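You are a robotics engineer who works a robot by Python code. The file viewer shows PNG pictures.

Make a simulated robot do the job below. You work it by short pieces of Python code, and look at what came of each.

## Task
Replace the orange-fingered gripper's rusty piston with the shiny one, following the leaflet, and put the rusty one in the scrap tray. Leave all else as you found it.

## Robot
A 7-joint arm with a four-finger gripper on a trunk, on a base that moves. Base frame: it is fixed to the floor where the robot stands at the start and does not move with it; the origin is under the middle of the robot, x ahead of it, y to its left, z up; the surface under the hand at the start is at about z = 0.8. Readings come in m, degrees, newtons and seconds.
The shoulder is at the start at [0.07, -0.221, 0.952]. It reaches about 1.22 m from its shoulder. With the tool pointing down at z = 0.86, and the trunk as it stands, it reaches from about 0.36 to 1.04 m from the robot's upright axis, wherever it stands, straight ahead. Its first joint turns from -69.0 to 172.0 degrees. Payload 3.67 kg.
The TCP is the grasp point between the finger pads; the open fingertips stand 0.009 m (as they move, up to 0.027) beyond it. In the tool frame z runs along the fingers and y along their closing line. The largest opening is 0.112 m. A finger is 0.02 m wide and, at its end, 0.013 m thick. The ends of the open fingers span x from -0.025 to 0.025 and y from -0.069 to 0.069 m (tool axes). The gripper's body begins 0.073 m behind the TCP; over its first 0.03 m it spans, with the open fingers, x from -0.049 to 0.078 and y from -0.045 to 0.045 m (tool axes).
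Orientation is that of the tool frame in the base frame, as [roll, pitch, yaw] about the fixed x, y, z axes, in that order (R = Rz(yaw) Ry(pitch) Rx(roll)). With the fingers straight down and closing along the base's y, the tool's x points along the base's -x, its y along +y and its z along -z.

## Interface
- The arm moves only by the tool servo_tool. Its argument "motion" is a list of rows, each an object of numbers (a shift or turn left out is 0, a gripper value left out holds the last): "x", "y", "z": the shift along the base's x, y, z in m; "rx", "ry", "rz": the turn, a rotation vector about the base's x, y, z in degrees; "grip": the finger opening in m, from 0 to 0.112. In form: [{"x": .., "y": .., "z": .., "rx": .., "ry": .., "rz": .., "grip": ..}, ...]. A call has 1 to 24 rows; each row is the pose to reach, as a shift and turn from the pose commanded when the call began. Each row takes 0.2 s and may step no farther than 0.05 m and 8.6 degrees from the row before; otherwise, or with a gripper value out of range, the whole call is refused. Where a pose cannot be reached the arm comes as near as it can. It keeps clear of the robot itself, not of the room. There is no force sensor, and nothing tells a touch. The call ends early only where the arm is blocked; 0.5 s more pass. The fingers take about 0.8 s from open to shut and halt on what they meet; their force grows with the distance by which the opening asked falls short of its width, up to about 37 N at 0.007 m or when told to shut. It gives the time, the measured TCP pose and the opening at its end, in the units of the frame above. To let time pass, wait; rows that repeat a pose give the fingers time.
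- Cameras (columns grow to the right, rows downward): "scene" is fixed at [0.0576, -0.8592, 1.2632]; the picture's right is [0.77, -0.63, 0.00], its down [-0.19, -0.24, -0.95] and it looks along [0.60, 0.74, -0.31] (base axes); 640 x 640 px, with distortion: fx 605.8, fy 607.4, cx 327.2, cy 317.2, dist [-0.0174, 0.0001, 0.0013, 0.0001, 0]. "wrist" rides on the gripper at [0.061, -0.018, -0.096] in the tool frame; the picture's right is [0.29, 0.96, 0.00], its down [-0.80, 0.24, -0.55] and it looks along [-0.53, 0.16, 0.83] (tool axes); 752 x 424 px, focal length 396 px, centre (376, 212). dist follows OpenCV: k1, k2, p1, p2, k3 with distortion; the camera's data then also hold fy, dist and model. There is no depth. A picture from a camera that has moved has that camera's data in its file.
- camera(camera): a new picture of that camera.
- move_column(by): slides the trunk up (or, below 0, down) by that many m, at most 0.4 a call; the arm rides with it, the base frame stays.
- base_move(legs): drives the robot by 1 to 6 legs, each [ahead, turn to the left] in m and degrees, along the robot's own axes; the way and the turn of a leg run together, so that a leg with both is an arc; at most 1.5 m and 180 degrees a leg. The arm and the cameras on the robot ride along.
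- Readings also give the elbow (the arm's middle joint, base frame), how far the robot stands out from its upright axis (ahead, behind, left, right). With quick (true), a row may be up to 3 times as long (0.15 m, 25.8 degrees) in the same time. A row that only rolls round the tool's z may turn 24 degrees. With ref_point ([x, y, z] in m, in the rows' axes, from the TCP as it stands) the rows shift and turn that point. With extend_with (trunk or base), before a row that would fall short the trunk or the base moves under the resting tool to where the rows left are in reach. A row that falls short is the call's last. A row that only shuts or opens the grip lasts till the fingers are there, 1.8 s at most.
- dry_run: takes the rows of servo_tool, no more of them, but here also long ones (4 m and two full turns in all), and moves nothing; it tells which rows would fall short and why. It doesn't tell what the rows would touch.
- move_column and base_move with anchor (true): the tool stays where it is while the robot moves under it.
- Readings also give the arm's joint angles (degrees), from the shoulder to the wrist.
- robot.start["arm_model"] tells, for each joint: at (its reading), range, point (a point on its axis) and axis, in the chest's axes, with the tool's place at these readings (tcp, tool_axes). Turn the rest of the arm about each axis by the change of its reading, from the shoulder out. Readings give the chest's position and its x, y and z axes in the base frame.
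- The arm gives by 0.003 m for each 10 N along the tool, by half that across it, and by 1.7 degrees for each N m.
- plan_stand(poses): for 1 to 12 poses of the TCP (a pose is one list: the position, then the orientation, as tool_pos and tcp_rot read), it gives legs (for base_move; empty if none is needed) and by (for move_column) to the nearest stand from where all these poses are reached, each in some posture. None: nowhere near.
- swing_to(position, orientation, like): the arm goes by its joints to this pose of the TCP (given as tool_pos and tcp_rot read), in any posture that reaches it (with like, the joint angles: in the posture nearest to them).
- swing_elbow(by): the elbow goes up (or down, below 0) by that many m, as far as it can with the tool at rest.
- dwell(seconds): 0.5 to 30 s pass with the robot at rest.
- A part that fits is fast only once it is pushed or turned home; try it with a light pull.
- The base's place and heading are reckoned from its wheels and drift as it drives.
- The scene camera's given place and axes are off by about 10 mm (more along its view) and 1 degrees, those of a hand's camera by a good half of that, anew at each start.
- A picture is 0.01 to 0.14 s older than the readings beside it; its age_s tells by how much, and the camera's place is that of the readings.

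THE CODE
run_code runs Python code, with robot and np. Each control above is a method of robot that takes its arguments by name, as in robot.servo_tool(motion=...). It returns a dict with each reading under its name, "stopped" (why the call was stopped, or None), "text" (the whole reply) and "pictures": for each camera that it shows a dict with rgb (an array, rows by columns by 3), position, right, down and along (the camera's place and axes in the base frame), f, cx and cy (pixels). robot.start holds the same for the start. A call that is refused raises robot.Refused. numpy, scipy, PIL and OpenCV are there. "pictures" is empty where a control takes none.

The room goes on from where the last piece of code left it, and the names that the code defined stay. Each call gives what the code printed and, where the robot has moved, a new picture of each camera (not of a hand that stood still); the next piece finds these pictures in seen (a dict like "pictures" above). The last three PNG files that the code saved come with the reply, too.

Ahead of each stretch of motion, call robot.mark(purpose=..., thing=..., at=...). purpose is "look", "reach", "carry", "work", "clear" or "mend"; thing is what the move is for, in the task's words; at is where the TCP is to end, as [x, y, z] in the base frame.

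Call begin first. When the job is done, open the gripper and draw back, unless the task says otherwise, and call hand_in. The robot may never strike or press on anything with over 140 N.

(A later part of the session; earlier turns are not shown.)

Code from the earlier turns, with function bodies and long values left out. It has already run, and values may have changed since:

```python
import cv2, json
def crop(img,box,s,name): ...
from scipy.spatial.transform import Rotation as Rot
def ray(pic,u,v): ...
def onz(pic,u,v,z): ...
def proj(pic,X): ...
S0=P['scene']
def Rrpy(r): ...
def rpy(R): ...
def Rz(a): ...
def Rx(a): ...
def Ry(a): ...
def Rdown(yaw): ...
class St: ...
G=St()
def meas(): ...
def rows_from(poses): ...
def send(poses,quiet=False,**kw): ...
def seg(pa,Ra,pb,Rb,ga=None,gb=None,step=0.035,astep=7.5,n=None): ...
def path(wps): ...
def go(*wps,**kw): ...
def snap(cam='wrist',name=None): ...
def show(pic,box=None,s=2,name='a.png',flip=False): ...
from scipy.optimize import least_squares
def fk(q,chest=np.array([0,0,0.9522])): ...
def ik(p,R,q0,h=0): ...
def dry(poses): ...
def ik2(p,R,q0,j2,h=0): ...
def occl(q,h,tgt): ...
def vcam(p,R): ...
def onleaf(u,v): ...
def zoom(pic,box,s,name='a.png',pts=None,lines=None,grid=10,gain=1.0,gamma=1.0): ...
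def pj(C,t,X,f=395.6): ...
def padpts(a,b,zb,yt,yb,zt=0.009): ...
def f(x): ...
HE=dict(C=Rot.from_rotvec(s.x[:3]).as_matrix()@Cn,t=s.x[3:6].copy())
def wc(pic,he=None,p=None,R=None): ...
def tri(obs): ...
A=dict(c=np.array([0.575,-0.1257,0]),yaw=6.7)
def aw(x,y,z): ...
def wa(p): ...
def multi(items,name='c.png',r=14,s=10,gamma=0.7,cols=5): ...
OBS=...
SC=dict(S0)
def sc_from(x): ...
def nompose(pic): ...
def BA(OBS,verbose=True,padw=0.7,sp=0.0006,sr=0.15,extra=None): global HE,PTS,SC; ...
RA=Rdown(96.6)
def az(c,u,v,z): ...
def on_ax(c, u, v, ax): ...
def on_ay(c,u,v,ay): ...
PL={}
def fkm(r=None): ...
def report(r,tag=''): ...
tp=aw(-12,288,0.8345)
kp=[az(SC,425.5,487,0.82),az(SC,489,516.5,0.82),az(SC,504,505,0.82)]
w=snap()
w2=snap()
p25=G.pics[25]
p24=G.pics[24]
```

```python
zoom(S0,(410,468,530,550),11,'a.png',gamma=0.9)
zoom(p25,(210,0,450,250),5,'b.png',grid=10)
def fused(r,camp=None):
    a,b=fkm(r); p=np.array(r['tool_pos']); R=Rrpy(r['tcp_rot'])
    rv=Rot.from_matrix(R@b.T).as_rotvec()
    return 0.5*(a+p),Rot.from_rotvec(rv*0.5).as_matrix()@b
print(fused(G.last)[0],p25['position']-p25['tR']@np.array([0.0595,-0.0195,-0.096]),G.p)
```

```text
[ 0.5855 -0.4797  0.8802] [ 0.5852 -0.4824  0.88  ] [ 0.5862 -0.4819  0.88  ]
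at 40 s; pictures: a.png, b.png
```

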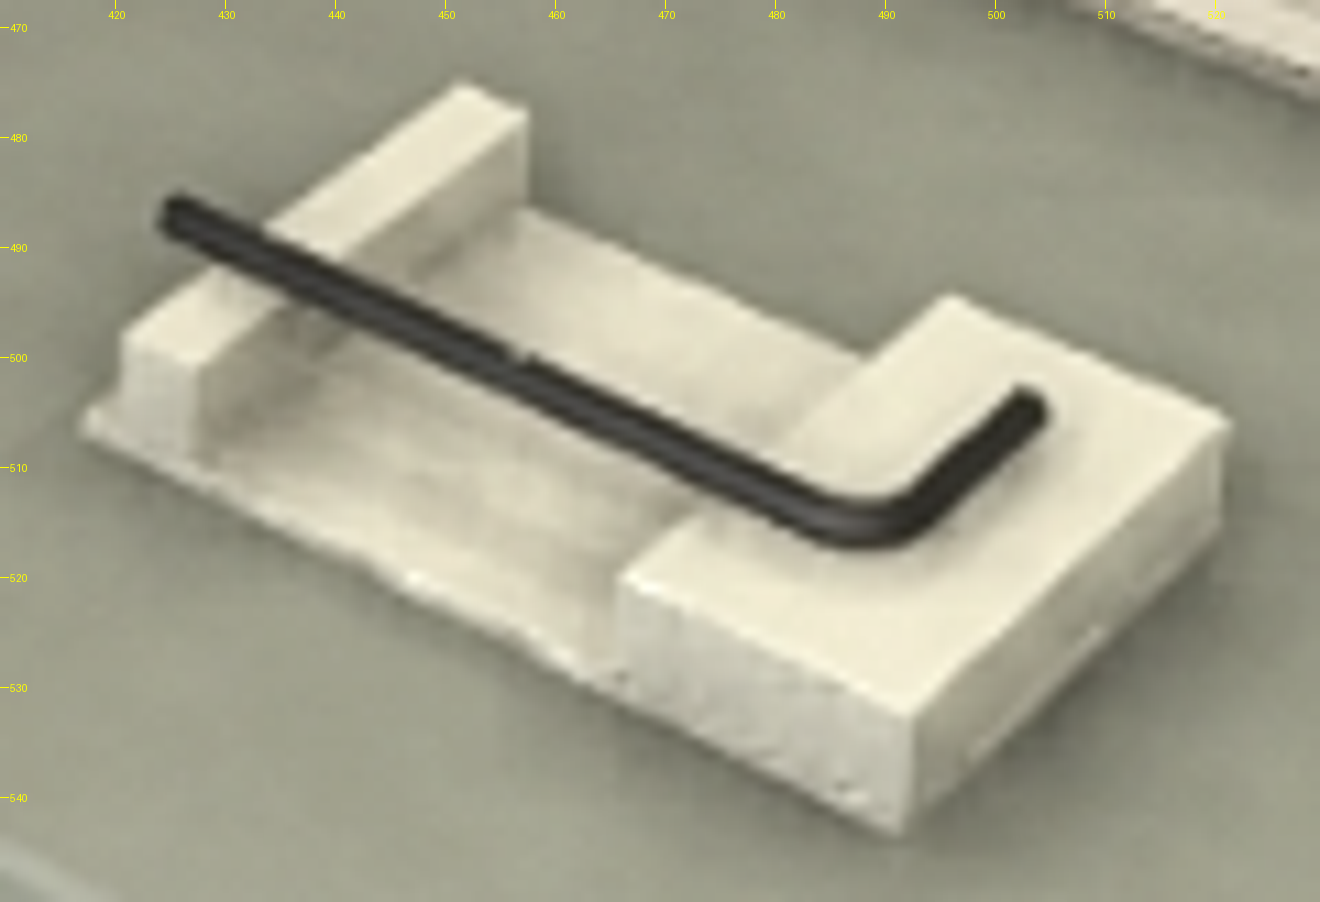

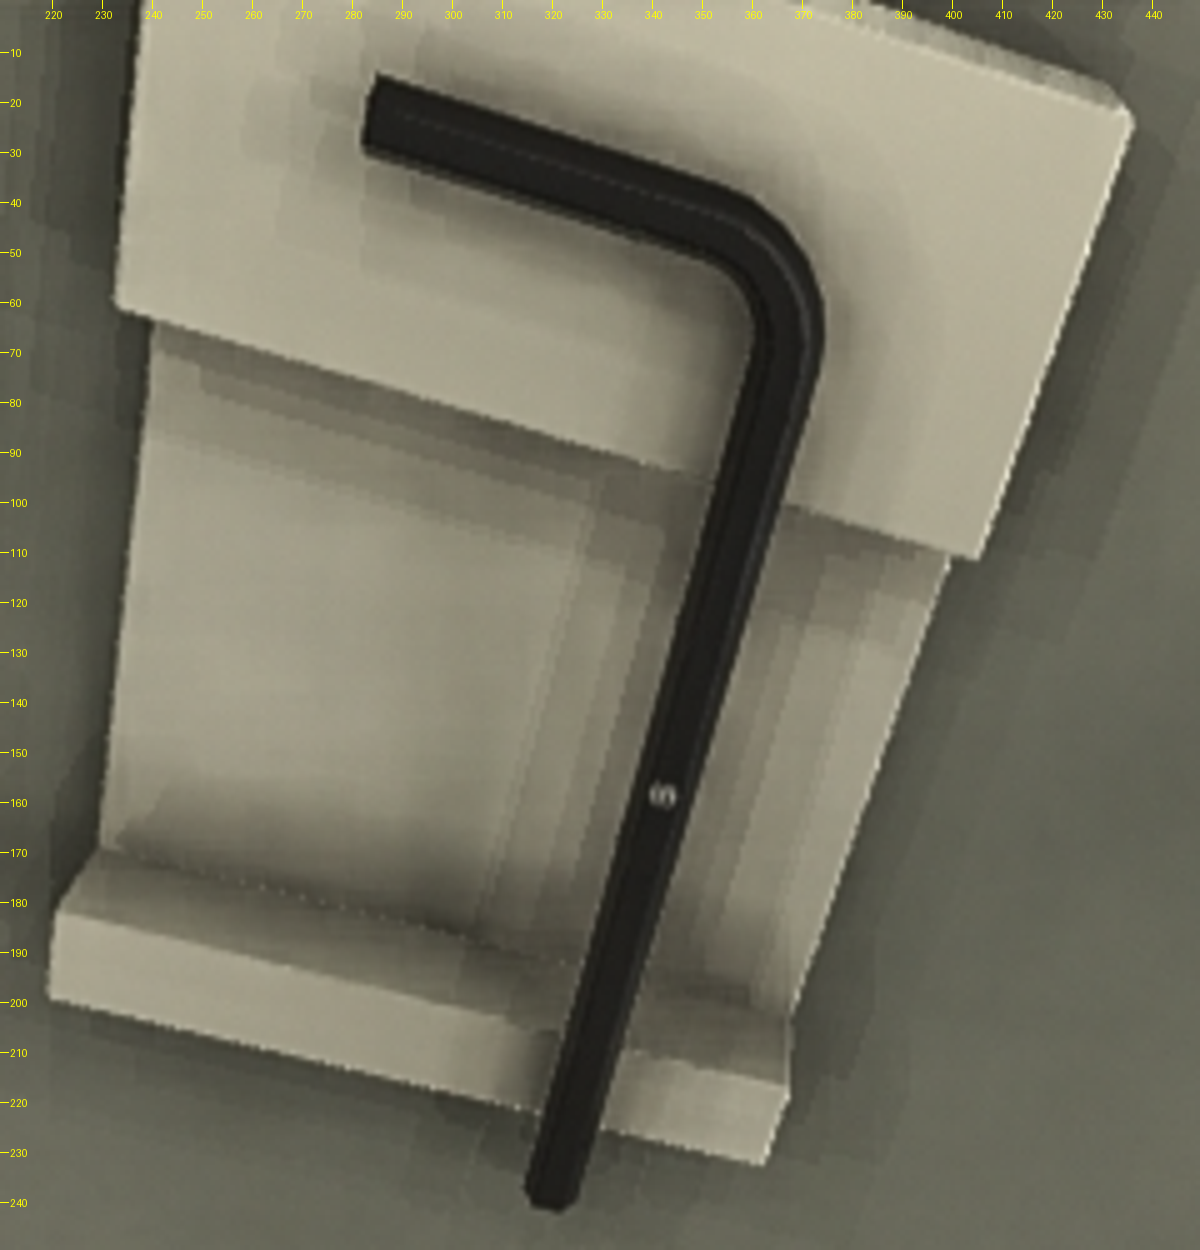

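```python
# nominal pose of each wrist picture: fuse joint readings, TCP reading and (if settled) the command
def findlog(pic):
    for p,R,g,r in G.log[::-1]:
        if np.allclose(r['tool_pos'],pic['tp']) : return r
def setnom(pic,r):
    p,R=fused(r); pc=pic['position']-pic['tR']@np.array([0.0595,-0.0195,-0.096])
    pic['np'],pic['nR']=p,R
    if 'cp' in pic and np.linalg.norm(p-pic['cp'])<0.0015:
        pic['np']=0.5*(p+pic['cp'])
for q in G.pics:
    if q['cam']=='wrist' and q['id']>3:
        r=findlog(q)
        if r: setnom(q,r)
def nompose(pic):
    if 'np' in pic: return pic['np'],pic['nR']
    if 'cp' not in pic or pic.get('usemeas'): return pic['tp'],pic['tR']
    return pic['cp'],pic['cR']
def wc(pic,he=None,p=None,R=None):
    he=he or HE
    if p is None:
        p,R=(pic['bp'],pic['bR']) if 'bp' in pic else nompose(pic)
    C=R@he['C']
    return dict(position=p+R@he['t'],right=C[:,0],down=C[:,1],along=C[:,2],f=395.6,cx=376,cy=212,rgb=pic.get('rgb'))
_snap0=snap
def snap(cam='wrist'):
    pic=_snap0(cam)
    if cam=='wrist': setnom(pic,G.last)
    return pic
OBS['screwA'].update({17:(359.8,223.5),24:(377.4,232.1)})
OBS['screwB'].update({17:(322.3,93.2),18:(309,136),24:(330.2,50.5)})
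OBS['dowelL'].update({17:(297.5,203.3),18:(281,266),24:(295.3,207.5)})
OBS['dowelR']={2:(372.5,5),17:(396.2,113),18:(406.7,159),24:(432.3,80.8),'S':(293.8,382.8)}
OBS['covFR']={17:(422,94.5),24:(467.8,53.3),'S':(294.7,387.8)}
OBS['covFL'].update({17:(369,236),24:(388.5,246.7)})
OBS['covBL'].update({24:(272,220.3)})
OBS['covBR'].update({24:(312.7,3)})
OBS['boltFR']={17:(452.7,23),18:(473,37.3),'S':(299,439.5)}
OBS['boltFL'].update({17:(383,209.3)})
OBS['plFL'].update({17:(391.7,222.7),18:(396.5,265),24:(408,227.7)})
OBS['lab1'].update({24:(449.3,235.8)}); OBS['lab2'].update({24:(472,241)})
OBS['h_thinNB']={25:(220.7,181.3),'S':(457.5,478)}
OBS['h_thinFB']={25:(218.7,199),'S':(451.5,475)}
OBS['h_thinNF']={25:(367.5,217),'S':(427.3,501)}
OBS['h_thinFF']={25:(362.5,232.7),'S':(420.5,498)}
OBS['h_bigB']={25:(232,61),'S':(495.7,494)}
OBS['h_bigF']={25:(405.3,111.7),'S':(465.5,519.8)}
OBS['h_bigF2']={25:(436.5,22.5),'S':(492,532.5)}
OBS['h_floorB']={25:(229.3,169),'S':(457,486.3)}
OBS['h_floorF']={25:(367.7,202.5),'S':(427,509.5)}
OBS['k5']={25:(342,158.5),'S':(456.5,499.5)}
OBS['ktip']={25:(283.5,22),'S':(502.7,504.7)}
OBS['kend']={25:(319.7,237),'S':(425.7,487.2)}
for k in list(OBS):
    if k.startswith(('oL','oR','tray')): OBS.pop(k)
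s_=BA(OBS)
```

```text
HE [-0.5207 -0.4795  0.0441] [ 0.0539 -0.013  -0.092 ] SC [ 0.6837  0.3774 -0.0914] [ 0.004   0.0038 -0.0039] cost 28.988526794184224 129
2 [-0.1   0.01  0.07] [-0.29  0.15 -0.04]
4 [ 0.08  0.04 -0.04] [-0.11  0.13 -0.67]
5 [ 0.03 -0.    0.01] [-0.12 -0.52 -0.04]
17 [ 0.07 -0.09  0.06] [-0.08 -0.03 -0.02]
18 [-0.07  0.01 -0.05] [0.4  0.17 0.22]
24 [-0.03  0.09 -0.06] [0.24 0.2  0.8 ]
25 [-0.03 -0.01  0.01] [-0.02 -0.14 -0.2 ]
screwA [ 0.552  -0.0965  0.888 ] [-17.618   31.8265   0.888 ] {2: [0.5, 0.5], 4: [0.2, 0.1], 5: [0.1, -0.5], 'S': [-0.0, -0.1], 17: [0.0, -0.0], 24: [0.1, -0.1]}
screwB [ 0.5944 -0.1561  0.8879] [ 17.642  -32.2714   0.8879] {2: [-0.2, 0.2], 'S': [0.2, 0.2], 17: [0.2, -0.1], 18: [0.1, -0.1], 24: [-0.2, 0.2]}
dowelL [ 0.587  -0.0922  0.884 ] [17.5986 32.0353  0.884 ] {2: [0.3, -0.4], 4: [-0.1, -0.2], 5: [0.3, -0.0], 17: [-0.2, 0.8], 18: [-0.3, -0.0], 24: [-0.1, -0.4]}
covFL [ 0.5424 -0.0868  0.8825] [-26.0878  42.5178   0.8825] {2: [-0.3, -0.2], 4: [-0.4, -0.1], 5: [-0.2, 0.3], 'S': [-0.2, 0.3], 17: [0.2, -0.3], 24: [-0.0, 0.5]}
covBL [ 0.594  -0.0803  0.8818] [25.9696 43.0867  0.8818] {2: [-0.1, -0.2], 4: [0.2, 0.1], 5: [0.1, -0.1], 24: [-0.2, 0.0]}
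covBR [ 0.604  -0.1659  0.8827] [ 26.054  -43.1378   0.8827] {2: [0.4, 0.1], 'S': [0.1, -0.2], 24: [0.1, -0.1]}
boltBL [ 0.608  -0.0538  0.8121] [42.8818 67.8052  0.8121] {2: [-0.5, -0.2], 4: [0.0, -0.1], 5: [-0.2, 0.4]}
boltFL [ 0.5224 -0.0638  0.8118] [-43.2946  67.7224   0.8118] {4: [0.1, -0.2], 5: [0.0, 0.0], 'S': [-0.2, -0.0], 17: [-0.4, 0.0]}
boltBR [ 0.6234 -0.1886  0.8123] [ 42.707  -67.89     0.8123] {2: [-0.1, 0.1], 'S': [-0.2, 0.1]}
plBL [ 0.6178 -0.0413  0.8106] [54.0839 79.0741  0.8106] {2: [0.2, -0.1], 4: [-0.2, 0.1], 5: [0.1, -0.1]}
plFL [ 0.5097 -0.0535  0.8092] [-54.7228  79.3722   0.8092] {4: [-0.2, 0.3], 5: [-0.4, 0.1], 'S': [-0.2, -0.4], 17: [0.2, -0.1], 18: [0.2, -0.1], 24: [0.4, -0.0]}
plBR [ 0.6368 -0.199   0.8089] [ 54.8161 -79.7234   0.8089] {2: [0.0, -0.0], 'S': [0.2, -0.1]}
leafc [ 0.681  -0.0647  0.808 ] [114.1207  48.5995   0.808 ] {2: [0.0, 0.3], 4: [0.2, -0.2], 5: [-0.0, 0.0]}
leafi [ 0.687  -0.0724  0.8104] [119.1949  40.2781   0.8104] {2: [-0.2, 0.0], 4: [0.0, -0.1], 5: [-0.1, 0.1], 'S': [-0.3, 0.1]}
lab1 [ 0.4757 -0.0517  0.7987] [-88.2896  85.0289   0.7987] {4: [-0.0, -0.0], 5: [-0.1, 0.1], 'S': [0.1, 0.1], 24: [0.1, 0.0]}
lab2 [ 0.4588 -0.0541  0.7989] [-105.3358   84.6405    0.7989] {4: [-0.0, 0.4], 5: [0.7, -0.1], 'S': [0.1, 0.2], 24: [-0.2, -0.0]}
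pistop [0.6141 0.2369 0.853 ] [ 82.3179 355.8407   0.853 ] {4: [-0.1, -0.1], 'S': [-0.2, -0.2]}
pisdisc [0.6135 0.2354 0.8099] [ 81.5755 354.4077   0.8099] {4: [0.2, 0.0], 5: [-0.1, -0.1], 'S': [0.1, -0.1]}
scrapFF [0.7242 0.2421 0.8221] [192.3486 348.3992   0.8221] {4: [0.1, 0.1], 'S': [0.4, 0.2]}
scrapNB [0.8276 0.0983 0.8248] [278.5143 193.6397   0.8248] {4: [-0.0, 0.0], 'S': [-0.0, 0.0]}
dowelR [ 0.5597 -0.16    0.8847] [-17.3409 -32.1088   0.8847] {2: [-0.1, -0.1], 17: [0.2, 0.1], 18: [-0.1, 0.2], 24: [-0.2, -0.1], 'S': [0.0, 0.2]}
covFR [ 0.5525 -0.1721  0.8828] [-25.8778 -43.3409   0.8828] {17: [-0.3, -0.3], 24: [0.2, 0.2], 'S': [0.1, 0.1]}
boltFR [ 0.5384 -0.199   0.812 ] [-42.9466 -68.4089   0.812 ] {17: [-0.0, 0.1], 18: [0.0, -0.0], 'S': [0.3, 0.1]}
h_thinNB [ 0.6325 -0.4217  0.8146] [  24.9893 -300.4635    0.8146] {25: [-0.0, 0.0], 'S': [0.1, 0.1]}
h_thinFB [ 0.6314 -0.4123  0.8152] [  24.9391 -290.9956    0.8152] {25: [-0.0, 0.0], 'S': [0.0, 0.0]}
h_thinNF [ 0.5635 -0.43    0.8149] [ -44.5662 -300.7654    0.8149] {25: [0.0, -0.1], 'S': [-0.2, -0.2]}
h_thinFF [ 0.562  -0.4201  0.8147] [ -44.885  -290.7661    0.8147] {25: [0.0, -0.1], 'S': [-0.1, -0.1]}
h_bigB [ 0.6388 -0.4767  0.8158] [  24.8426 -355.7996    0.8158] {25: [-0.0, -0.1], 'S': [-0.3, -0.1]}
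h_bigF [ 0.5696 -0.4845  0.8146] [ -44.7395 -355.6228    0.8146] {25: [0.0, -0.0], 'S': [-0.0, -0.0]}
h_bigF2 [ 0.5738 -0.5191  0.8146] [ -44.5161 -390.5016    0.8146] {25: [0.0, 0.0], 'S': [0.1, 0.0]}
h_floorB [ 0.6322 -0.4216  0.8023] [  24.7003 -300.3716    0.8023] {25: [0.0, -0.0], 'S': [-0.0, -0.0]}
h_floorF [ 0.5636 -0.4302  0.8025] [ -44.4772 -301.0614    0.8025] {25: [0.0, -0.0], 'S': [-0.0, -0.0]}
k5 [ 0.5866 -0.4571  0.8204] [ -24.6972 -330.3882    0.8204] {25: [-0.0, 0.1], 'S': [0.2, 0.1]}
ktip [ 0.6245 -0.4978  0.8174] [   8.2186 -375.118     0.8174] {25: [0.0, 0.0], 'S': [0.2, 0.1]}
kend [ 0.5812 -0.4115  0.8177] [ -24.8535 -284.4242    0.8177] {25: [0.0, -0.0], 'S': [-0.1, -0.1]}
at 40 s; pictures: none, as the robot has not moved
```

```python
def tray_(u,v):
    d=HE['C']@np.array([(u-376)/395.6,(v-212)/395.6,1]); return HE['t'],d
def tplane(u,v,axis,val):
    o,d=tray_(u,v); return (o+d*(val-o[axis])/d[axis])*1000
def tproj(X): return pj(HE['C'],HE['t'],np.array(X,float)/1000)
multi([(G.pics[25],(195.5,27)),(G.pics[25],(556,136)),(G.pics[18],(318.5,51)),(G.pics[18],(453,93)),(G.pics[19],(356,65)),(G.pics[19],(417.5,83.5)),(G.pics[2],(160,22.5)),(G.pics[2],(579,148.5))],r=16,s=10,cols=4,gamma=0.6)
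for o,l,r_ in ((112,(160,22.5),(579,148.5)),(99.6,(195.5,27),(556,136)),(40.2,(318.5,51),(453,93)),(19.2,(356,65),(417.5,83.5))):
    print(o,tplane(*l,0,0.0247),tplane(*r_,0,0.0247))
def Rt(phi,yaw=96.6):  # tool tilted about its x axis, fingers pointing to +a_x for phi>0
    return Rz(A['yaw'])@Ry(-phi)@Rdown(yaw-A['yaw'])
print(Rt(30))
q0=np.array(G.last['joint angles'])
for j2 in (70,60,50,40):
    q,e_=ik2(aw(-34,-328,0.833),Rt(30),q0,j2,0.1); print(q,e_,occl(q,0.1,aw(-25,-330,0.82)))
    q,e_=ik2(G.p,G.R,q0,j2,0.1); print('  now',q,e_,occl(q,0.1,aw(-25,-330,0.82)))
```

```text
112 [ 24.7    -56.1236   9.3867] [24.7    56.1897  9.6984]
99.6 [ 24.7    -49.9358  14.4547] [24.7    51.1709 15.0721]
40.2 [ 24.7    -20.6045  27.7147] [24.7    21.0118 27.3413]
19.2 [24.7    -9.3843 25.12  ] [24.7     9.3809 25.6639]
[[ 0.1149 -0.8603  0.4967]
 [-0.9934 -0.0995  0.0575]
 [-0.     -0.5    -0.866 ]]
[  86.    93.7   90.   132.8 -110.2  -62.1  -52.6] 0.0 (np.float64(0.073), array([ 0.0726, -0.7423,  1.0525]))
  now [157.2  70.   17.2 117.7 -76.5 -75.6 -63.7] 0.0 (np.float64(0.08), array([ 0.1748, -0.7059,  1.2125]))
[  86.    93.7   90.   132.8 -110.2  -62.1  -52.6] 0.1 (np.float64(0.073), array([ 0.0726, -0.7423,  1.0525]))
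  now [162.   60.    5.8 117.7 -69.6 -65.1 -67.1] 0.0 (np.float64(0.162), array([ 0.1857, -0.6694,  1.2917]))
[  86.    93.7   90.   132.8 -110.2  -62.1  -52.6] 0.1 (np.float64(0.073), array([ 0.0726, -0.7423,  1.0525]))
  now [162.6  50.   -1.7 117.7 -61.3 -55.4 -72.2] 0.0 (np.float64(0.225), array([ 0.2044, -0.6199,  1.3599]))
[  86.    93.7   90.   132.8 -110.2  -62.1  -52.6] 0.1 (np.float64(0.073), array([ 0.0726, -0.7423,  1.0525]))
  now [161.5  40.   -7.8 117.7 -50.7 -46.4 -80. ] 0.0 (np.float64(0.227), array([ 0.2295, -0.5589,  1.4159]))
at 40 s; pictures: c.png
```

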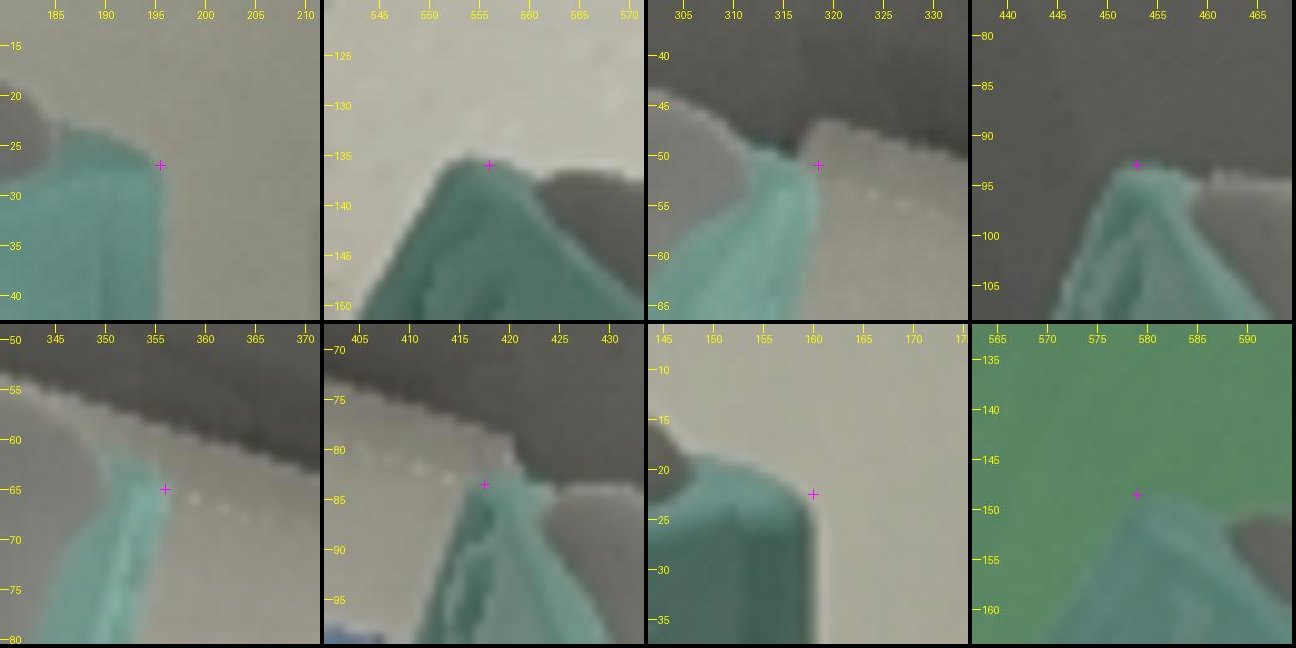

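```python
def ftip(o): return 27-(45-np.sqrt(45**2-(o/2-20)**2))
for j2 in (70,60,50,40,30):
    q,e_=ik2(aw(-34,-328,0.833),Rt(30),np.array([160,j2,5,130,-70,-45,-70.]),j2,0.1); print(q,e_,occl(q,0.1,aw(-25,-330,0.82)))
for j2 in (60,50,40,30):
    q,e_=ik2(aw(-56,65,0.905),Rt(0),np.array([140,j2,40,125,-60,-60,-30.]),j2,0.1); print(q,e_,occl(q,0.1,aw(0,0,0.88)))
r=dry([(aw(-34,-328,0.833),Rt(30),None)])
```

```text
[ 170.    52.1  -16.7  132.8 -112.3  -23.   -30.9] 0.1 (np.float64(0.13), array([ 0.1583, -0.6377,  1.353 ]))
[ 170.    52.1  -16.7  132.8 -112.3  -23.   -30.8] 0.0 (np.float64(0.13), array([ 0.1583, -0.6377,  1.353 ]))
[ 169.    50.   -17.1  132.8 -113.7  -20.8  -28.4] 0.0 (np.float64(0.13), array([ 0.1663, -0.6261,  1.366 ]))
[ 164.3   40.   -19.4  132.8 -131.2  -11.1   -6.3] 0.0 (np.float64(0.13), array([ 0.2087, -0.5644,  1.4193]))
[ 161.6   34.2  -21.1  132.8 -164.    -7.4   29.3] 0.0 (np.float64(0.13), array([ 0.2356, -0.524 ,  1.4429]))
[ 99.6  42.8  90.  132.4 -80.4 -90.   -7. ] 0.0 (np.float64(0.047), array([ 0.4704, -0.5475,  1.1205]))
[ 99.6  42.8  90.  132.4 -80.4 -90.   -7. ] 0.0 (np.float64(0.047), array([ 0.4704, -0.5475,  1.1205]))
[119.3  40.   68.7 132.4 -74.2 -74.3 -10.6] 0.0 (np.float64(0.129), array([ 0.4427, -0.5291,  1.2467]))
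[138.7  30.   47.3 132.4 -63.7 -55.6 -18.5] 0.0 (np.float64(0.227), array([ 0.3944, -0.4576,  1.3847]))
every row is in reach
at 40 s; pictures: scene, wrist
```

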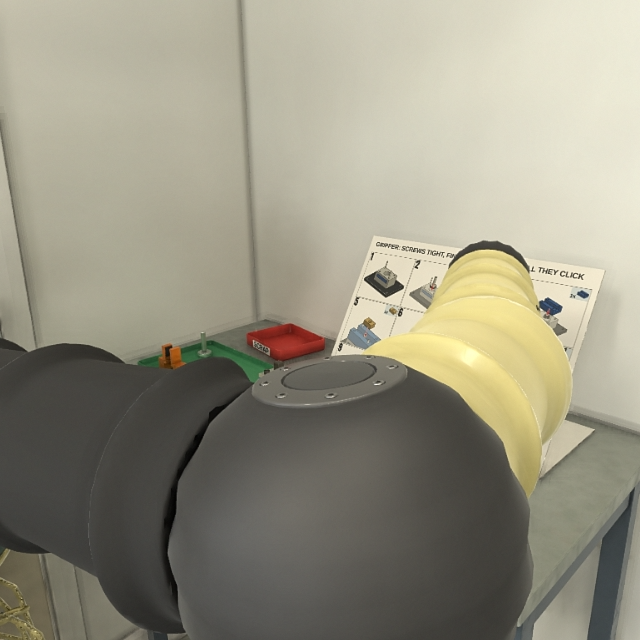

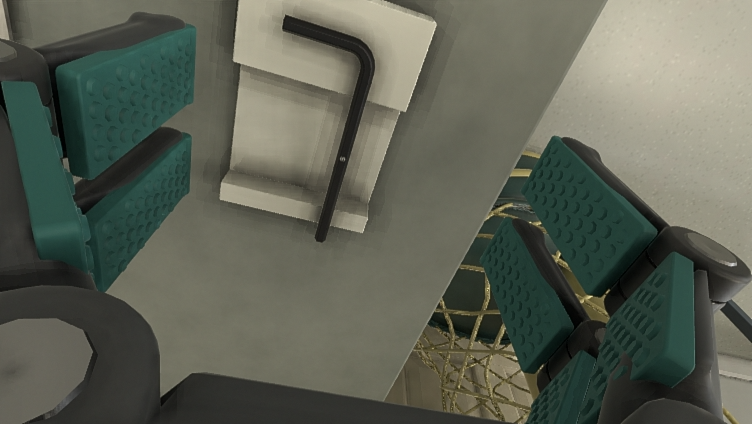

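```python
robot.mark(purpose='reach',thing='hex key',at=aw(-24.8,-342.7,0.8395).tolist())
go(dict(p=aw(-25,-344,0.86),g=0.011,n=4),dict(p=aw(-24.8,-342.7,0.8455),step=0.006),dict(p=aw(-24.8,-342.7,0.8408),step=0.0025))
w=snap(); c=wc(w)
names=['h_thinNB','h_thinFB','h_thinNF','h_thinFF','h_bigB','h_bigF','h_bigF2','k5','ktip','kend']
zoom(w,(200,0,560,330),3.5,'a.png',pts=proj(c,[PTS[n] for n in names]),gamma=0.7,grid=20)
print(wa(w['np']))
```

```text
t 42.1 cmd [-24.8, -342.7, 0.8408] errMeas [-0.4  1.4  1.6] errFK [0.6 1.2 2.6] rot [-0.   0.2  0. ] open 0.0108 J [137.5, 76.7, 38.1, 118.5, -83.7, -81.0, -60.0] chestz 1.0529 
pic 26 wrist
[ -24.7044 -341.3948    0.8429]
at 42 s; pictures: scene, wrist, a.png
```

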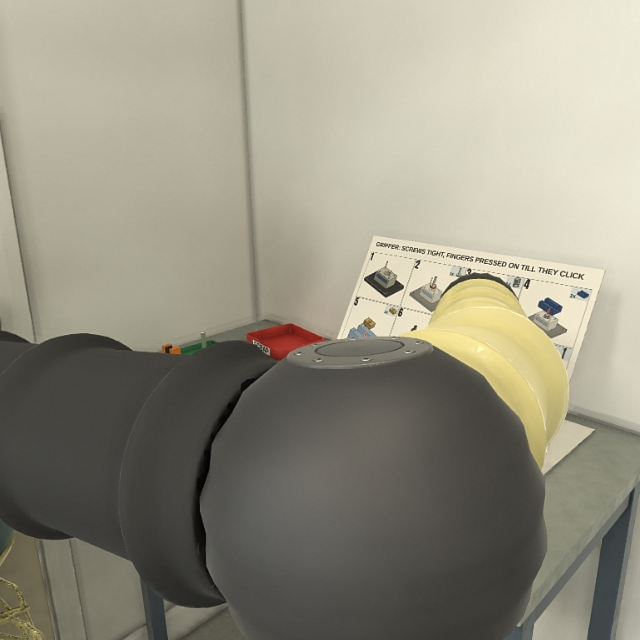

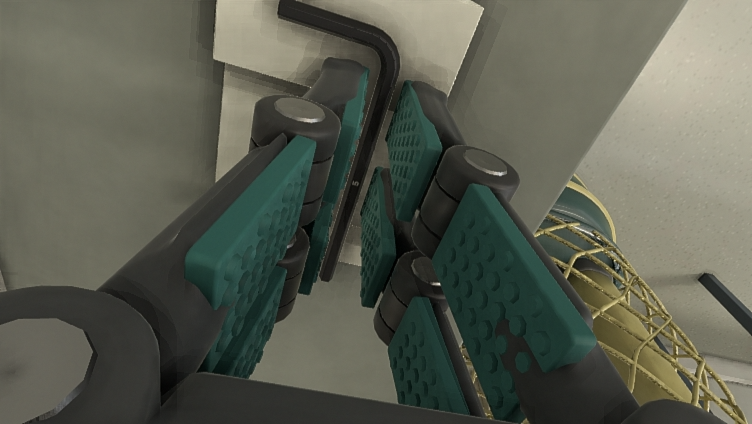

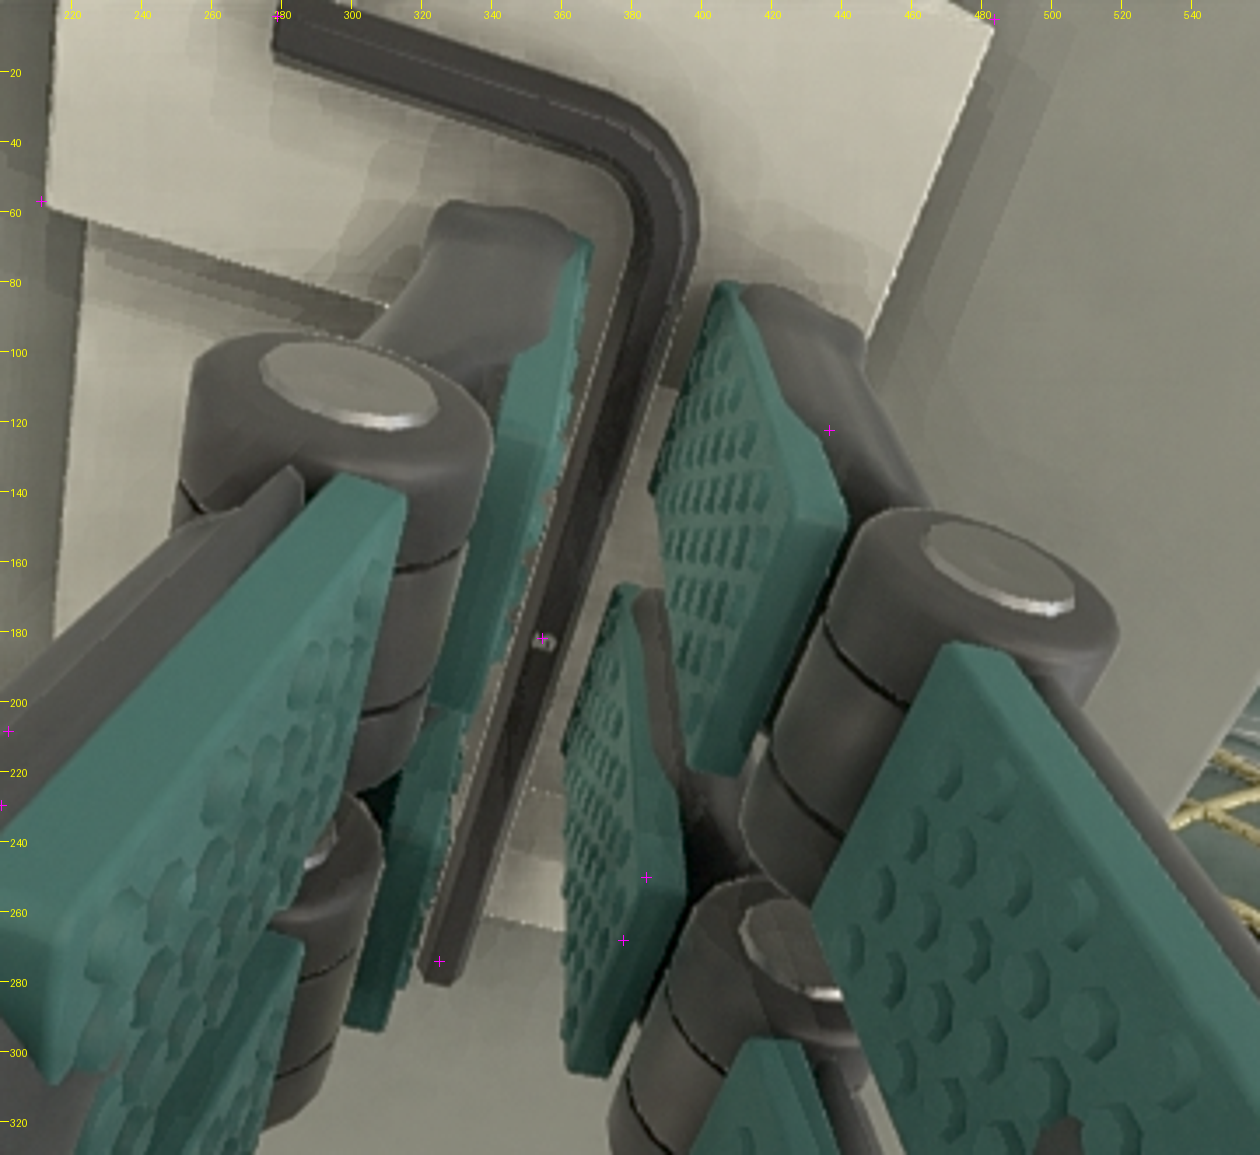

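```python
def pnp(pic,obs,sp=0.0015,sr=0.15,setb=True,verbose=True):
    p0,R0=nompose(pic); X=np.array([PTS[n] if isinstance(n,str) else n for n,_ in obs]); uv=np.array([u for _,u in obs],float)
    def f(x):
        c=wc(pic,HE,p0+x[3:],Rot.from_rotvec(x[:3]).as_matrix()@R0)
        return np.r_[((proj(c,X)-uv)/0.5).ravel(),np.degrees(x[:3])/sr,x[3:]/sp]
    s=least_squares(f,np.zeros(6),x_scale=0.001,loss='soft_l1',f_scale=2)
    p=p0+s.x[3:]; R=Rot.from_rotvec(s.x[:3]).as_matrix()@R0
    if setb: pic['bp'],pic['bR']=p,R
    if verbose: print('pnp',wa(p),'vs cmd',np.round(Rz(-A['yaw'])@(p-pic['cp'])*1000,2),'rot vs cmd',np.round(Rz(-A['yaw'])@Rot.from_matrix(R@pic['cR'].T).as_rotvec(degrees=True),2),'res',np.round(s.fun[:-6]*0.5,1))
    return p,R
p26=G.pics[26]
pnp(p26,[('h_bigF2',(483.5,7.5)),('h_bigB',(212.5,59)),('k5',(354.5,182.7)),('ktip',(278.5,5.5)),('kend',(325,276))])
print(tplane(368.5,69,0,0.0247),tplane(404.5,80,0,0.0247))
```

```text
pnp [ -24.5992 -341.7991    0.8427] vs cmd [0.2  0.9  1.93] rot vs cmd [-0.14  0.09  0.1 ] res [-0.1 -0.3 -0.8 -0.3  0.1  0.6  0.6  0.6  0.1 -0.6]
[24.7    -5.6623 24.9698] [24.7     5.2837 25.0958]
at 42 s; pictures: none, as the robot has not moved
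```

```python
def dwell(t=0.5):
    r=robot.dwell(seconds=t); G.last=r; G.log.append((G.p.copy(),G.R.copy(),G.g,{k:v for k,v in r.items() if k!='pictures'})); report(r); return r
def track(pa,pb,pts,r=9,sr=14):
    ga=cv2.cvtColor(np.asarray(pa['rgb']).astype(np.uint8),cv2.COLOR_RGB2GRAY).astype(np.float32); gb=cv2.cvtColor(np.asarray(pb['rgb']).astype(np.uint8),cv2.COLOR_RGB2GRAY).astype(np.float32)
    out=[]
    for q in pts:
        (u,v),(u2,v2)=(q if len(np.shape(q))==2 else (q,q))
        T=cv2.getRectSubPix(ga,(2*r+1,2*r+1),(float(u),float(v))); S_=cv2.getRectSubPix(gb,(2*(r+sr)+1,)*2,(float(u2),float(v2)))
        m=cv2.matchTemplate(S_,T,cv2.TM_CCOEFF_NORMED); j,i=np.unravel_index(np.argmax(m),m.shape)
        di=dj=0
        if 0<i<m.shape[1]-1: di=0.5*(m[j,i-1]-m[j,i+1])/(m[j,i-1]-2*m[j,i]+m[j,i+1])
        if 0<j<m.shape[0]-1: dj=0.5*(m[j-1,i]-m[j+1,i])/(m[j-1,i]-2*m[j,i]+m[j+1,i])
        out.append((u2+i+di-sr,v2+j+dj-sr,m[j,i]))
    return np.array(out)
dwell(1.0); w=snap()
pts=[(483.5,9),(212.5,59),(354.5,182.7),(325,279),(700,278)]
print(track(p26,w,pts)-np.c_[pts,np.zeros(len(pts))])
```

```text
t 43.1 cmd [-24.8, -342.7, 0.8408] errMeas [-0.3  1.5  1.5] errFK [0.6 1.2 2.6] rot [-0.   0.2  0. ] open 0.0108 J [137.5, 76.7, 38.1, 118.5, -83.7, -81.0, -60.0] chestz 1.0528 
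pic 27 wrist
[[ 0.6258  0.3     0.9761]
 [ 0.7187  0.2557  0.9904]
 [ 0.623  -0.0302  0.9526]
 [ 0.2416  0.1773  0.9753]
 [ 0.1159  0.3235  0.9795]]
at 43 s; pictures: scene, wrist
```

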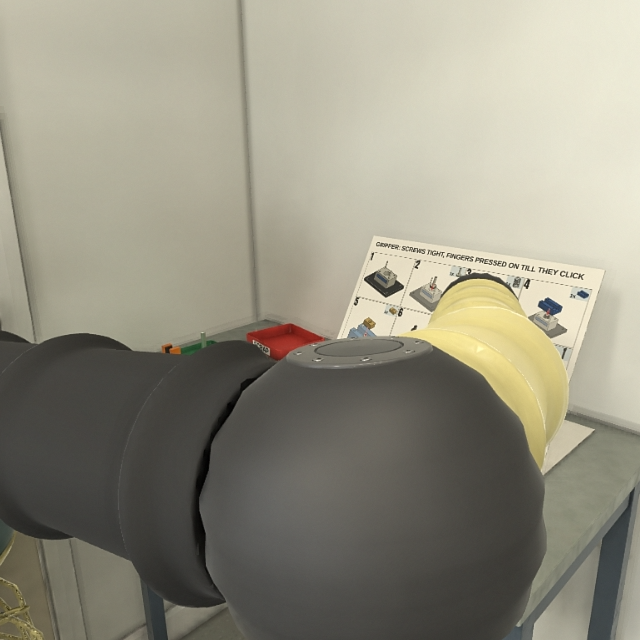

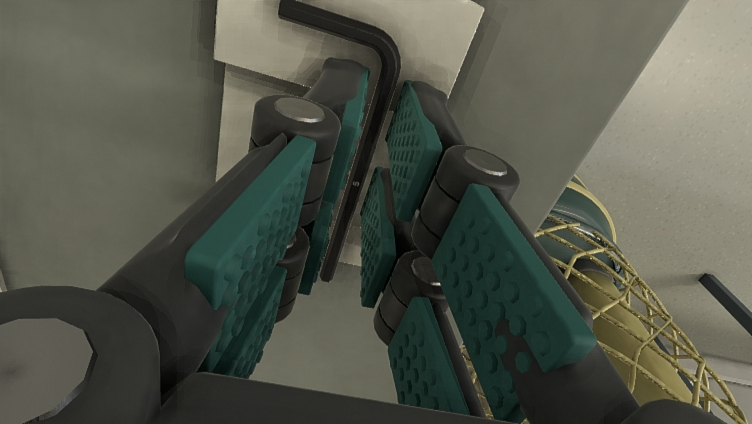

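```python
p27=G.pics[27]
REFH=[('h_bigF2',(483.5,7.5)),('h_bigB',(212.5,59)),('k5',(354.5,182.7)),('ktip',(278.5,5.5)),('kend',(325,276))]
def pnp_track(pic,ref,refobs,r=8,sr=10,**kw):
    c=wc(pic); cr=wc(ref)
    X=[PTS[n] if isinstance(n,str) else n for n,_ in refobs]
    pred=proj(c,X)-proj(cr,X)+np.array([u for _,u in refobs])
    t=track(ref,pic,[(u,p) for (_,u),p in zip(refobs,pred)],r,sr)
    obs=[(n,tuple(q[:2])) for (n,_),q in zip(refobs,t) if q[2]>0.75]
    if kw.get('verbose',True): print('match',np.round(t[:,2],2))
    return pnp(pic,obs,**kw)
go(dict(p=aw(-24.8,-342.7,0.8388),n=1)); w=snap(); pnp_track(w,p26,REFH)
```

```text
t 43.4 cmd [-24.8, -342.7, 0.8388] errMeas [-0.3  1.5  3.5] errFK [0.6 0.9 3.8] rot [-0.1  0.1  0. ] open 0.0108 J [137.5, 76.7, 38.0, 118.5, -83.8, -80.9, -60.0] chestz 1.0529 
pic 28 wrist
match [0.98 0.98 0.95 0.99 0.96]
pnp [ -24.3465 -341.8244    0.8427] vs cmd [0.45 0.88 3.92] rot vs cmd [-0.16  0.06  0.1 ] res [-0.1 -0.2 -0.9 -0.2 -0.1  0.6  0.7  0.3  0.3 -0.7]
at 43 s; pictures: scene, wrist
```

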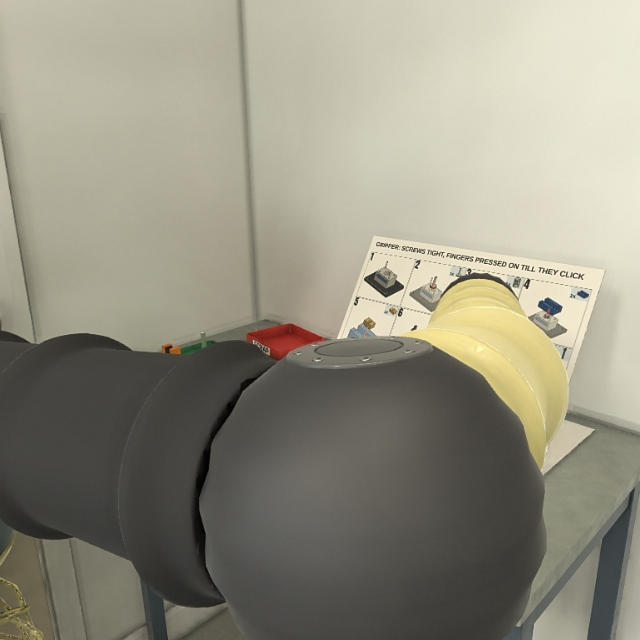

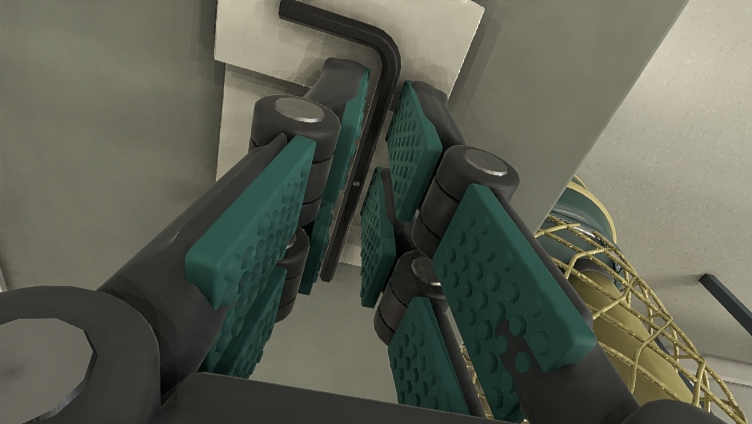

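```python
robot.mark(purpose='work',thing='hex key: draw it along its rest',at=aw(-24.8,-328.2,0.843).tolist())
go(dict(p=aw(-24.8,-342.7,0.8424),n=1),dict(g=0.0,n=1))
w=snap(); pnp_track(w,p26,REFH[:2]+REFH[2:])
go(dict(p=aw(-24.8,-340,0.8436),n=1),dict(p=aw(-24.8,-329.5,0.8436),n=4),dict(p=aw(-24.8,-328.2,0.8424),n=1))
w2=snap()
zoom(w,(200,0,560,330),3,'a.png',gamma=0.7,grid=20); zoom(w2,(200,0,560,330),3,'b.png',gamma=0.7,grid=20,pts=proj(wc(w2),[PTS[n] for n in names]))
```

```text
t 44.2 cmd [-24.8, -342.7, 0.8424] errMeas [-0.3  0.7  4. ] errFK [0.3 1.9 3.5] rot [-0.2  0.   0.1] open 0.0 J [137.8, 76.7, 38.1, 118.7, -83.8, -81.2, -59.9] chestz 1.0534 
pic 29 wrist
match [0.98 0.99 0.5  0.98 0.42]
pnp [ -25.1189 -341.5199    0.846 ] vs cmd [-0.32  1.18  3.56] rot vs cmd [-0.19  0.01  0.12] res [-0.2 -0.4 -1.4 -0.3  3.   0.8]
 t 45.6 cmd [-24.8, -328.2, 0.8424] errMeas [0.5 1.7 3.7] errFK [0.7 1.8 4.3] rot [-0.3  0.   0.1] open 0.0 J [137.6, 75.5, 38.1, 119.7, -83.4, -80.4, -58.1] chestz 1.0533 
pic 30 wrist
at 46 s; pictures: scene, wrist, a.png, b.png
```

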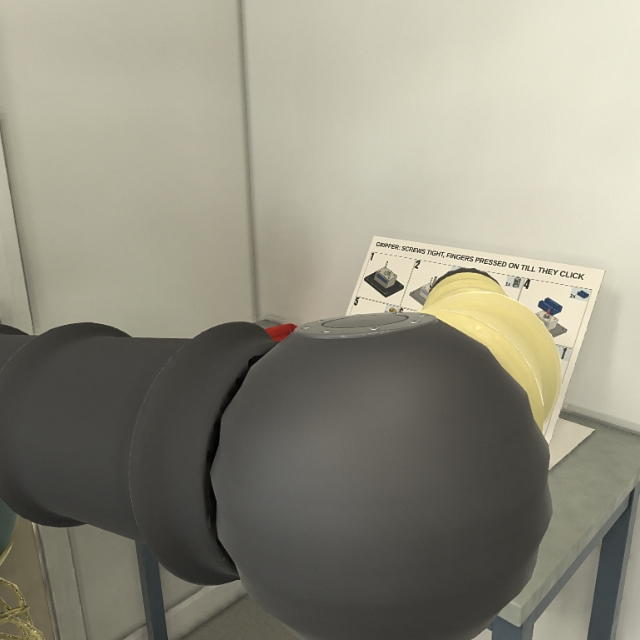

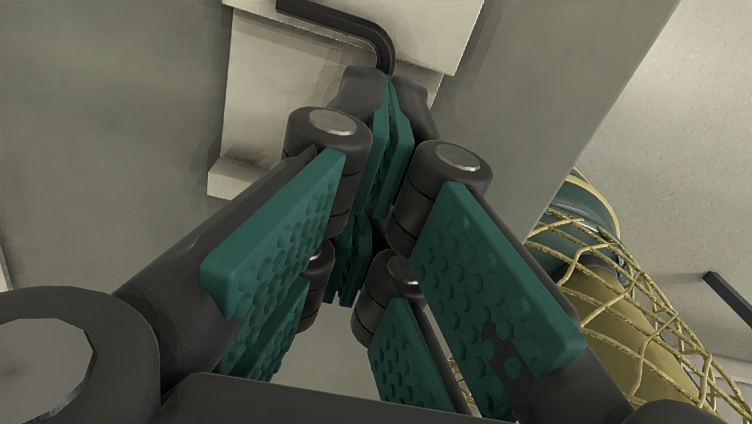

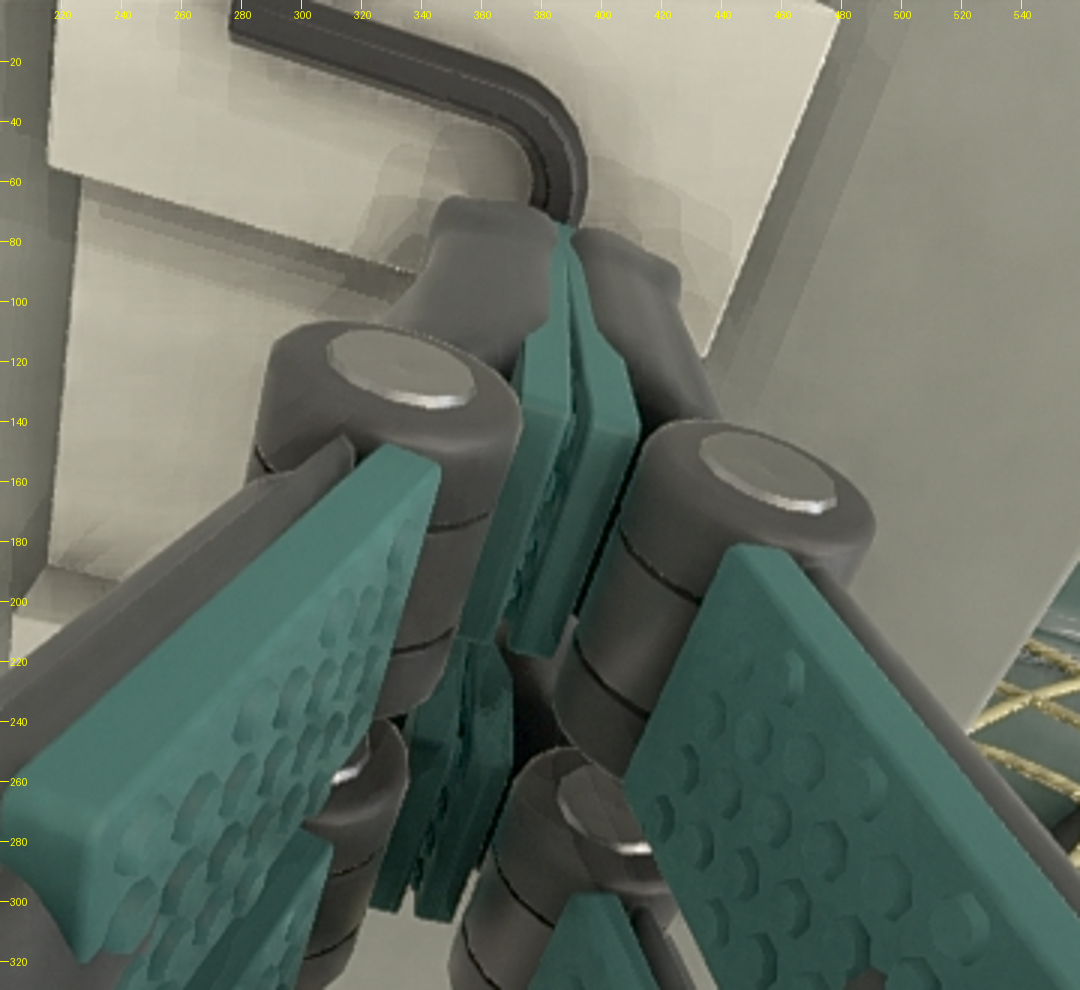

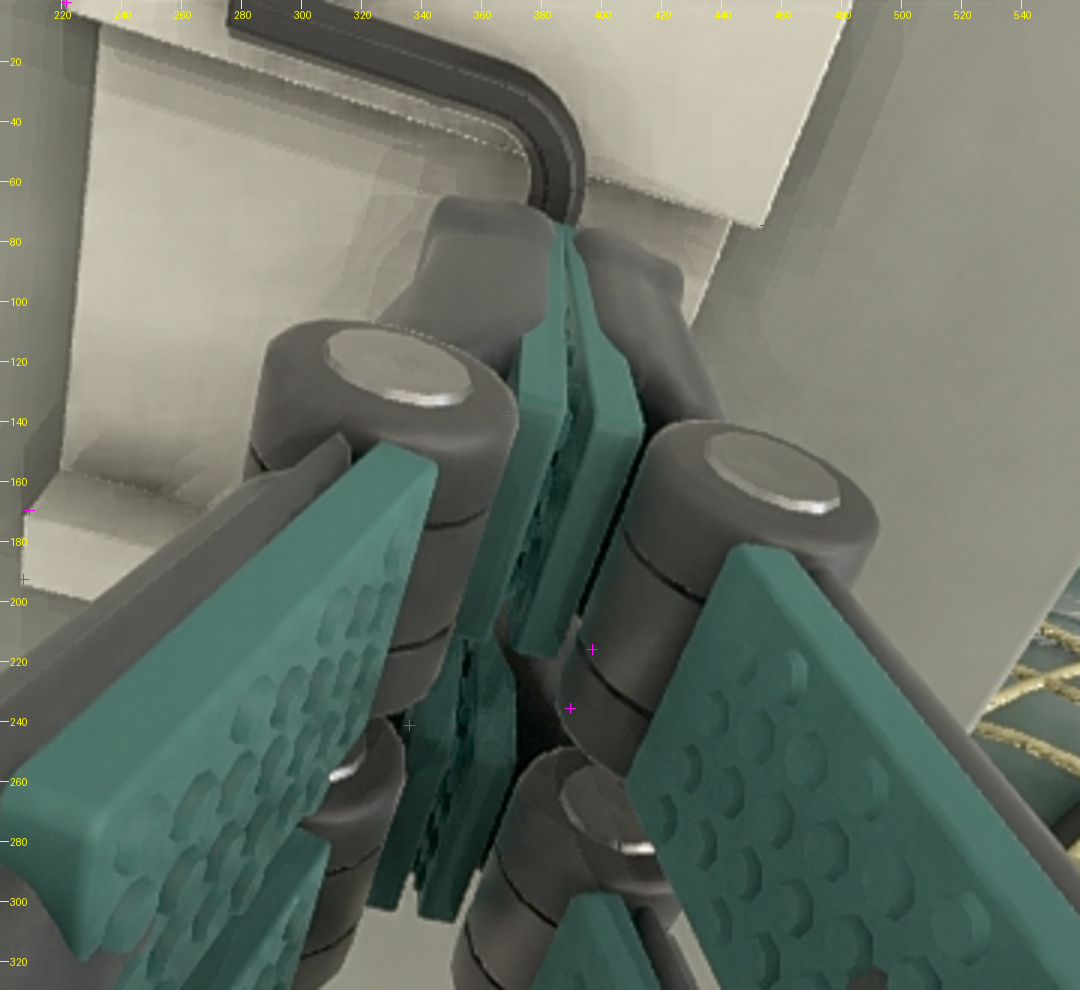

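```python
def tp_for(Xw,R,Xt):  # TCP position so that tool point Xt (mm) is at world point Xw
    return np.array(Xw)-R@np.array(Xt,float)/1000
robot.mark(purpose='reach',thing='hex key',at=tp_for(aw(-24.8,-328.2,0.8175),Rt(30),[0,0,19]).tolist())
go(dict(p=aw(-24.8,-328.2,0.852),n=1),dict(p=tp_for(aw(-24.8,-328.2,0.8175),Rt(30),[0,0,38]),R=Rt(30),g=0.012,n=6))
w=snap(); print(G.last['text'])
zoom(w,(200,0,560,330),3.5,'a.png',gamma=0.7,grid=20,pts=proj(wc(w),[PTS[n] for n in names]))
```

```text
t 48.2 cmd [-43.8, -328.2, 0.8504] errMeas [-0.2 -0.9  0.3] errFK [-0.3  0.6  0.7] rot [-0.   0.   0.1] open 0.0119 J [142.8, 98.2, 39.6, 133.9, -109.5, -70.7, -56.1] chestz 1.0518 
pic 31 wrist
t: 48.2
tool_pos: [0.5673, -0.458, 0.8507]
tcp_rot: [-150.0, 0.1, -83.3]
opening: 0.0119
joint angles: [142.8, 98.2, 39.6, 133.9, -109.5, -70.7, -56.1]
elbow: [0.0606, -0.739, 0.9959]
joints allow a turn about the tool's z of: [230.0, -110.0]
trunk travel left (down, up): [-0.5, 0.34]
robot x, y, heading: [-0.0003, 0.0007, 0.1]
stands out: [0.599, 0.28, 0.3, 0.828]
chest position: [-0.0001, -0.0016, 1.0518]
chest axes: [[1.0, -0.0001, -0.0002], [0.0001, 1.0, 0.0008], [0.0002, -0.0008, 1.0]]
at 48 s; pictures: scene, wrist, a.png
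```

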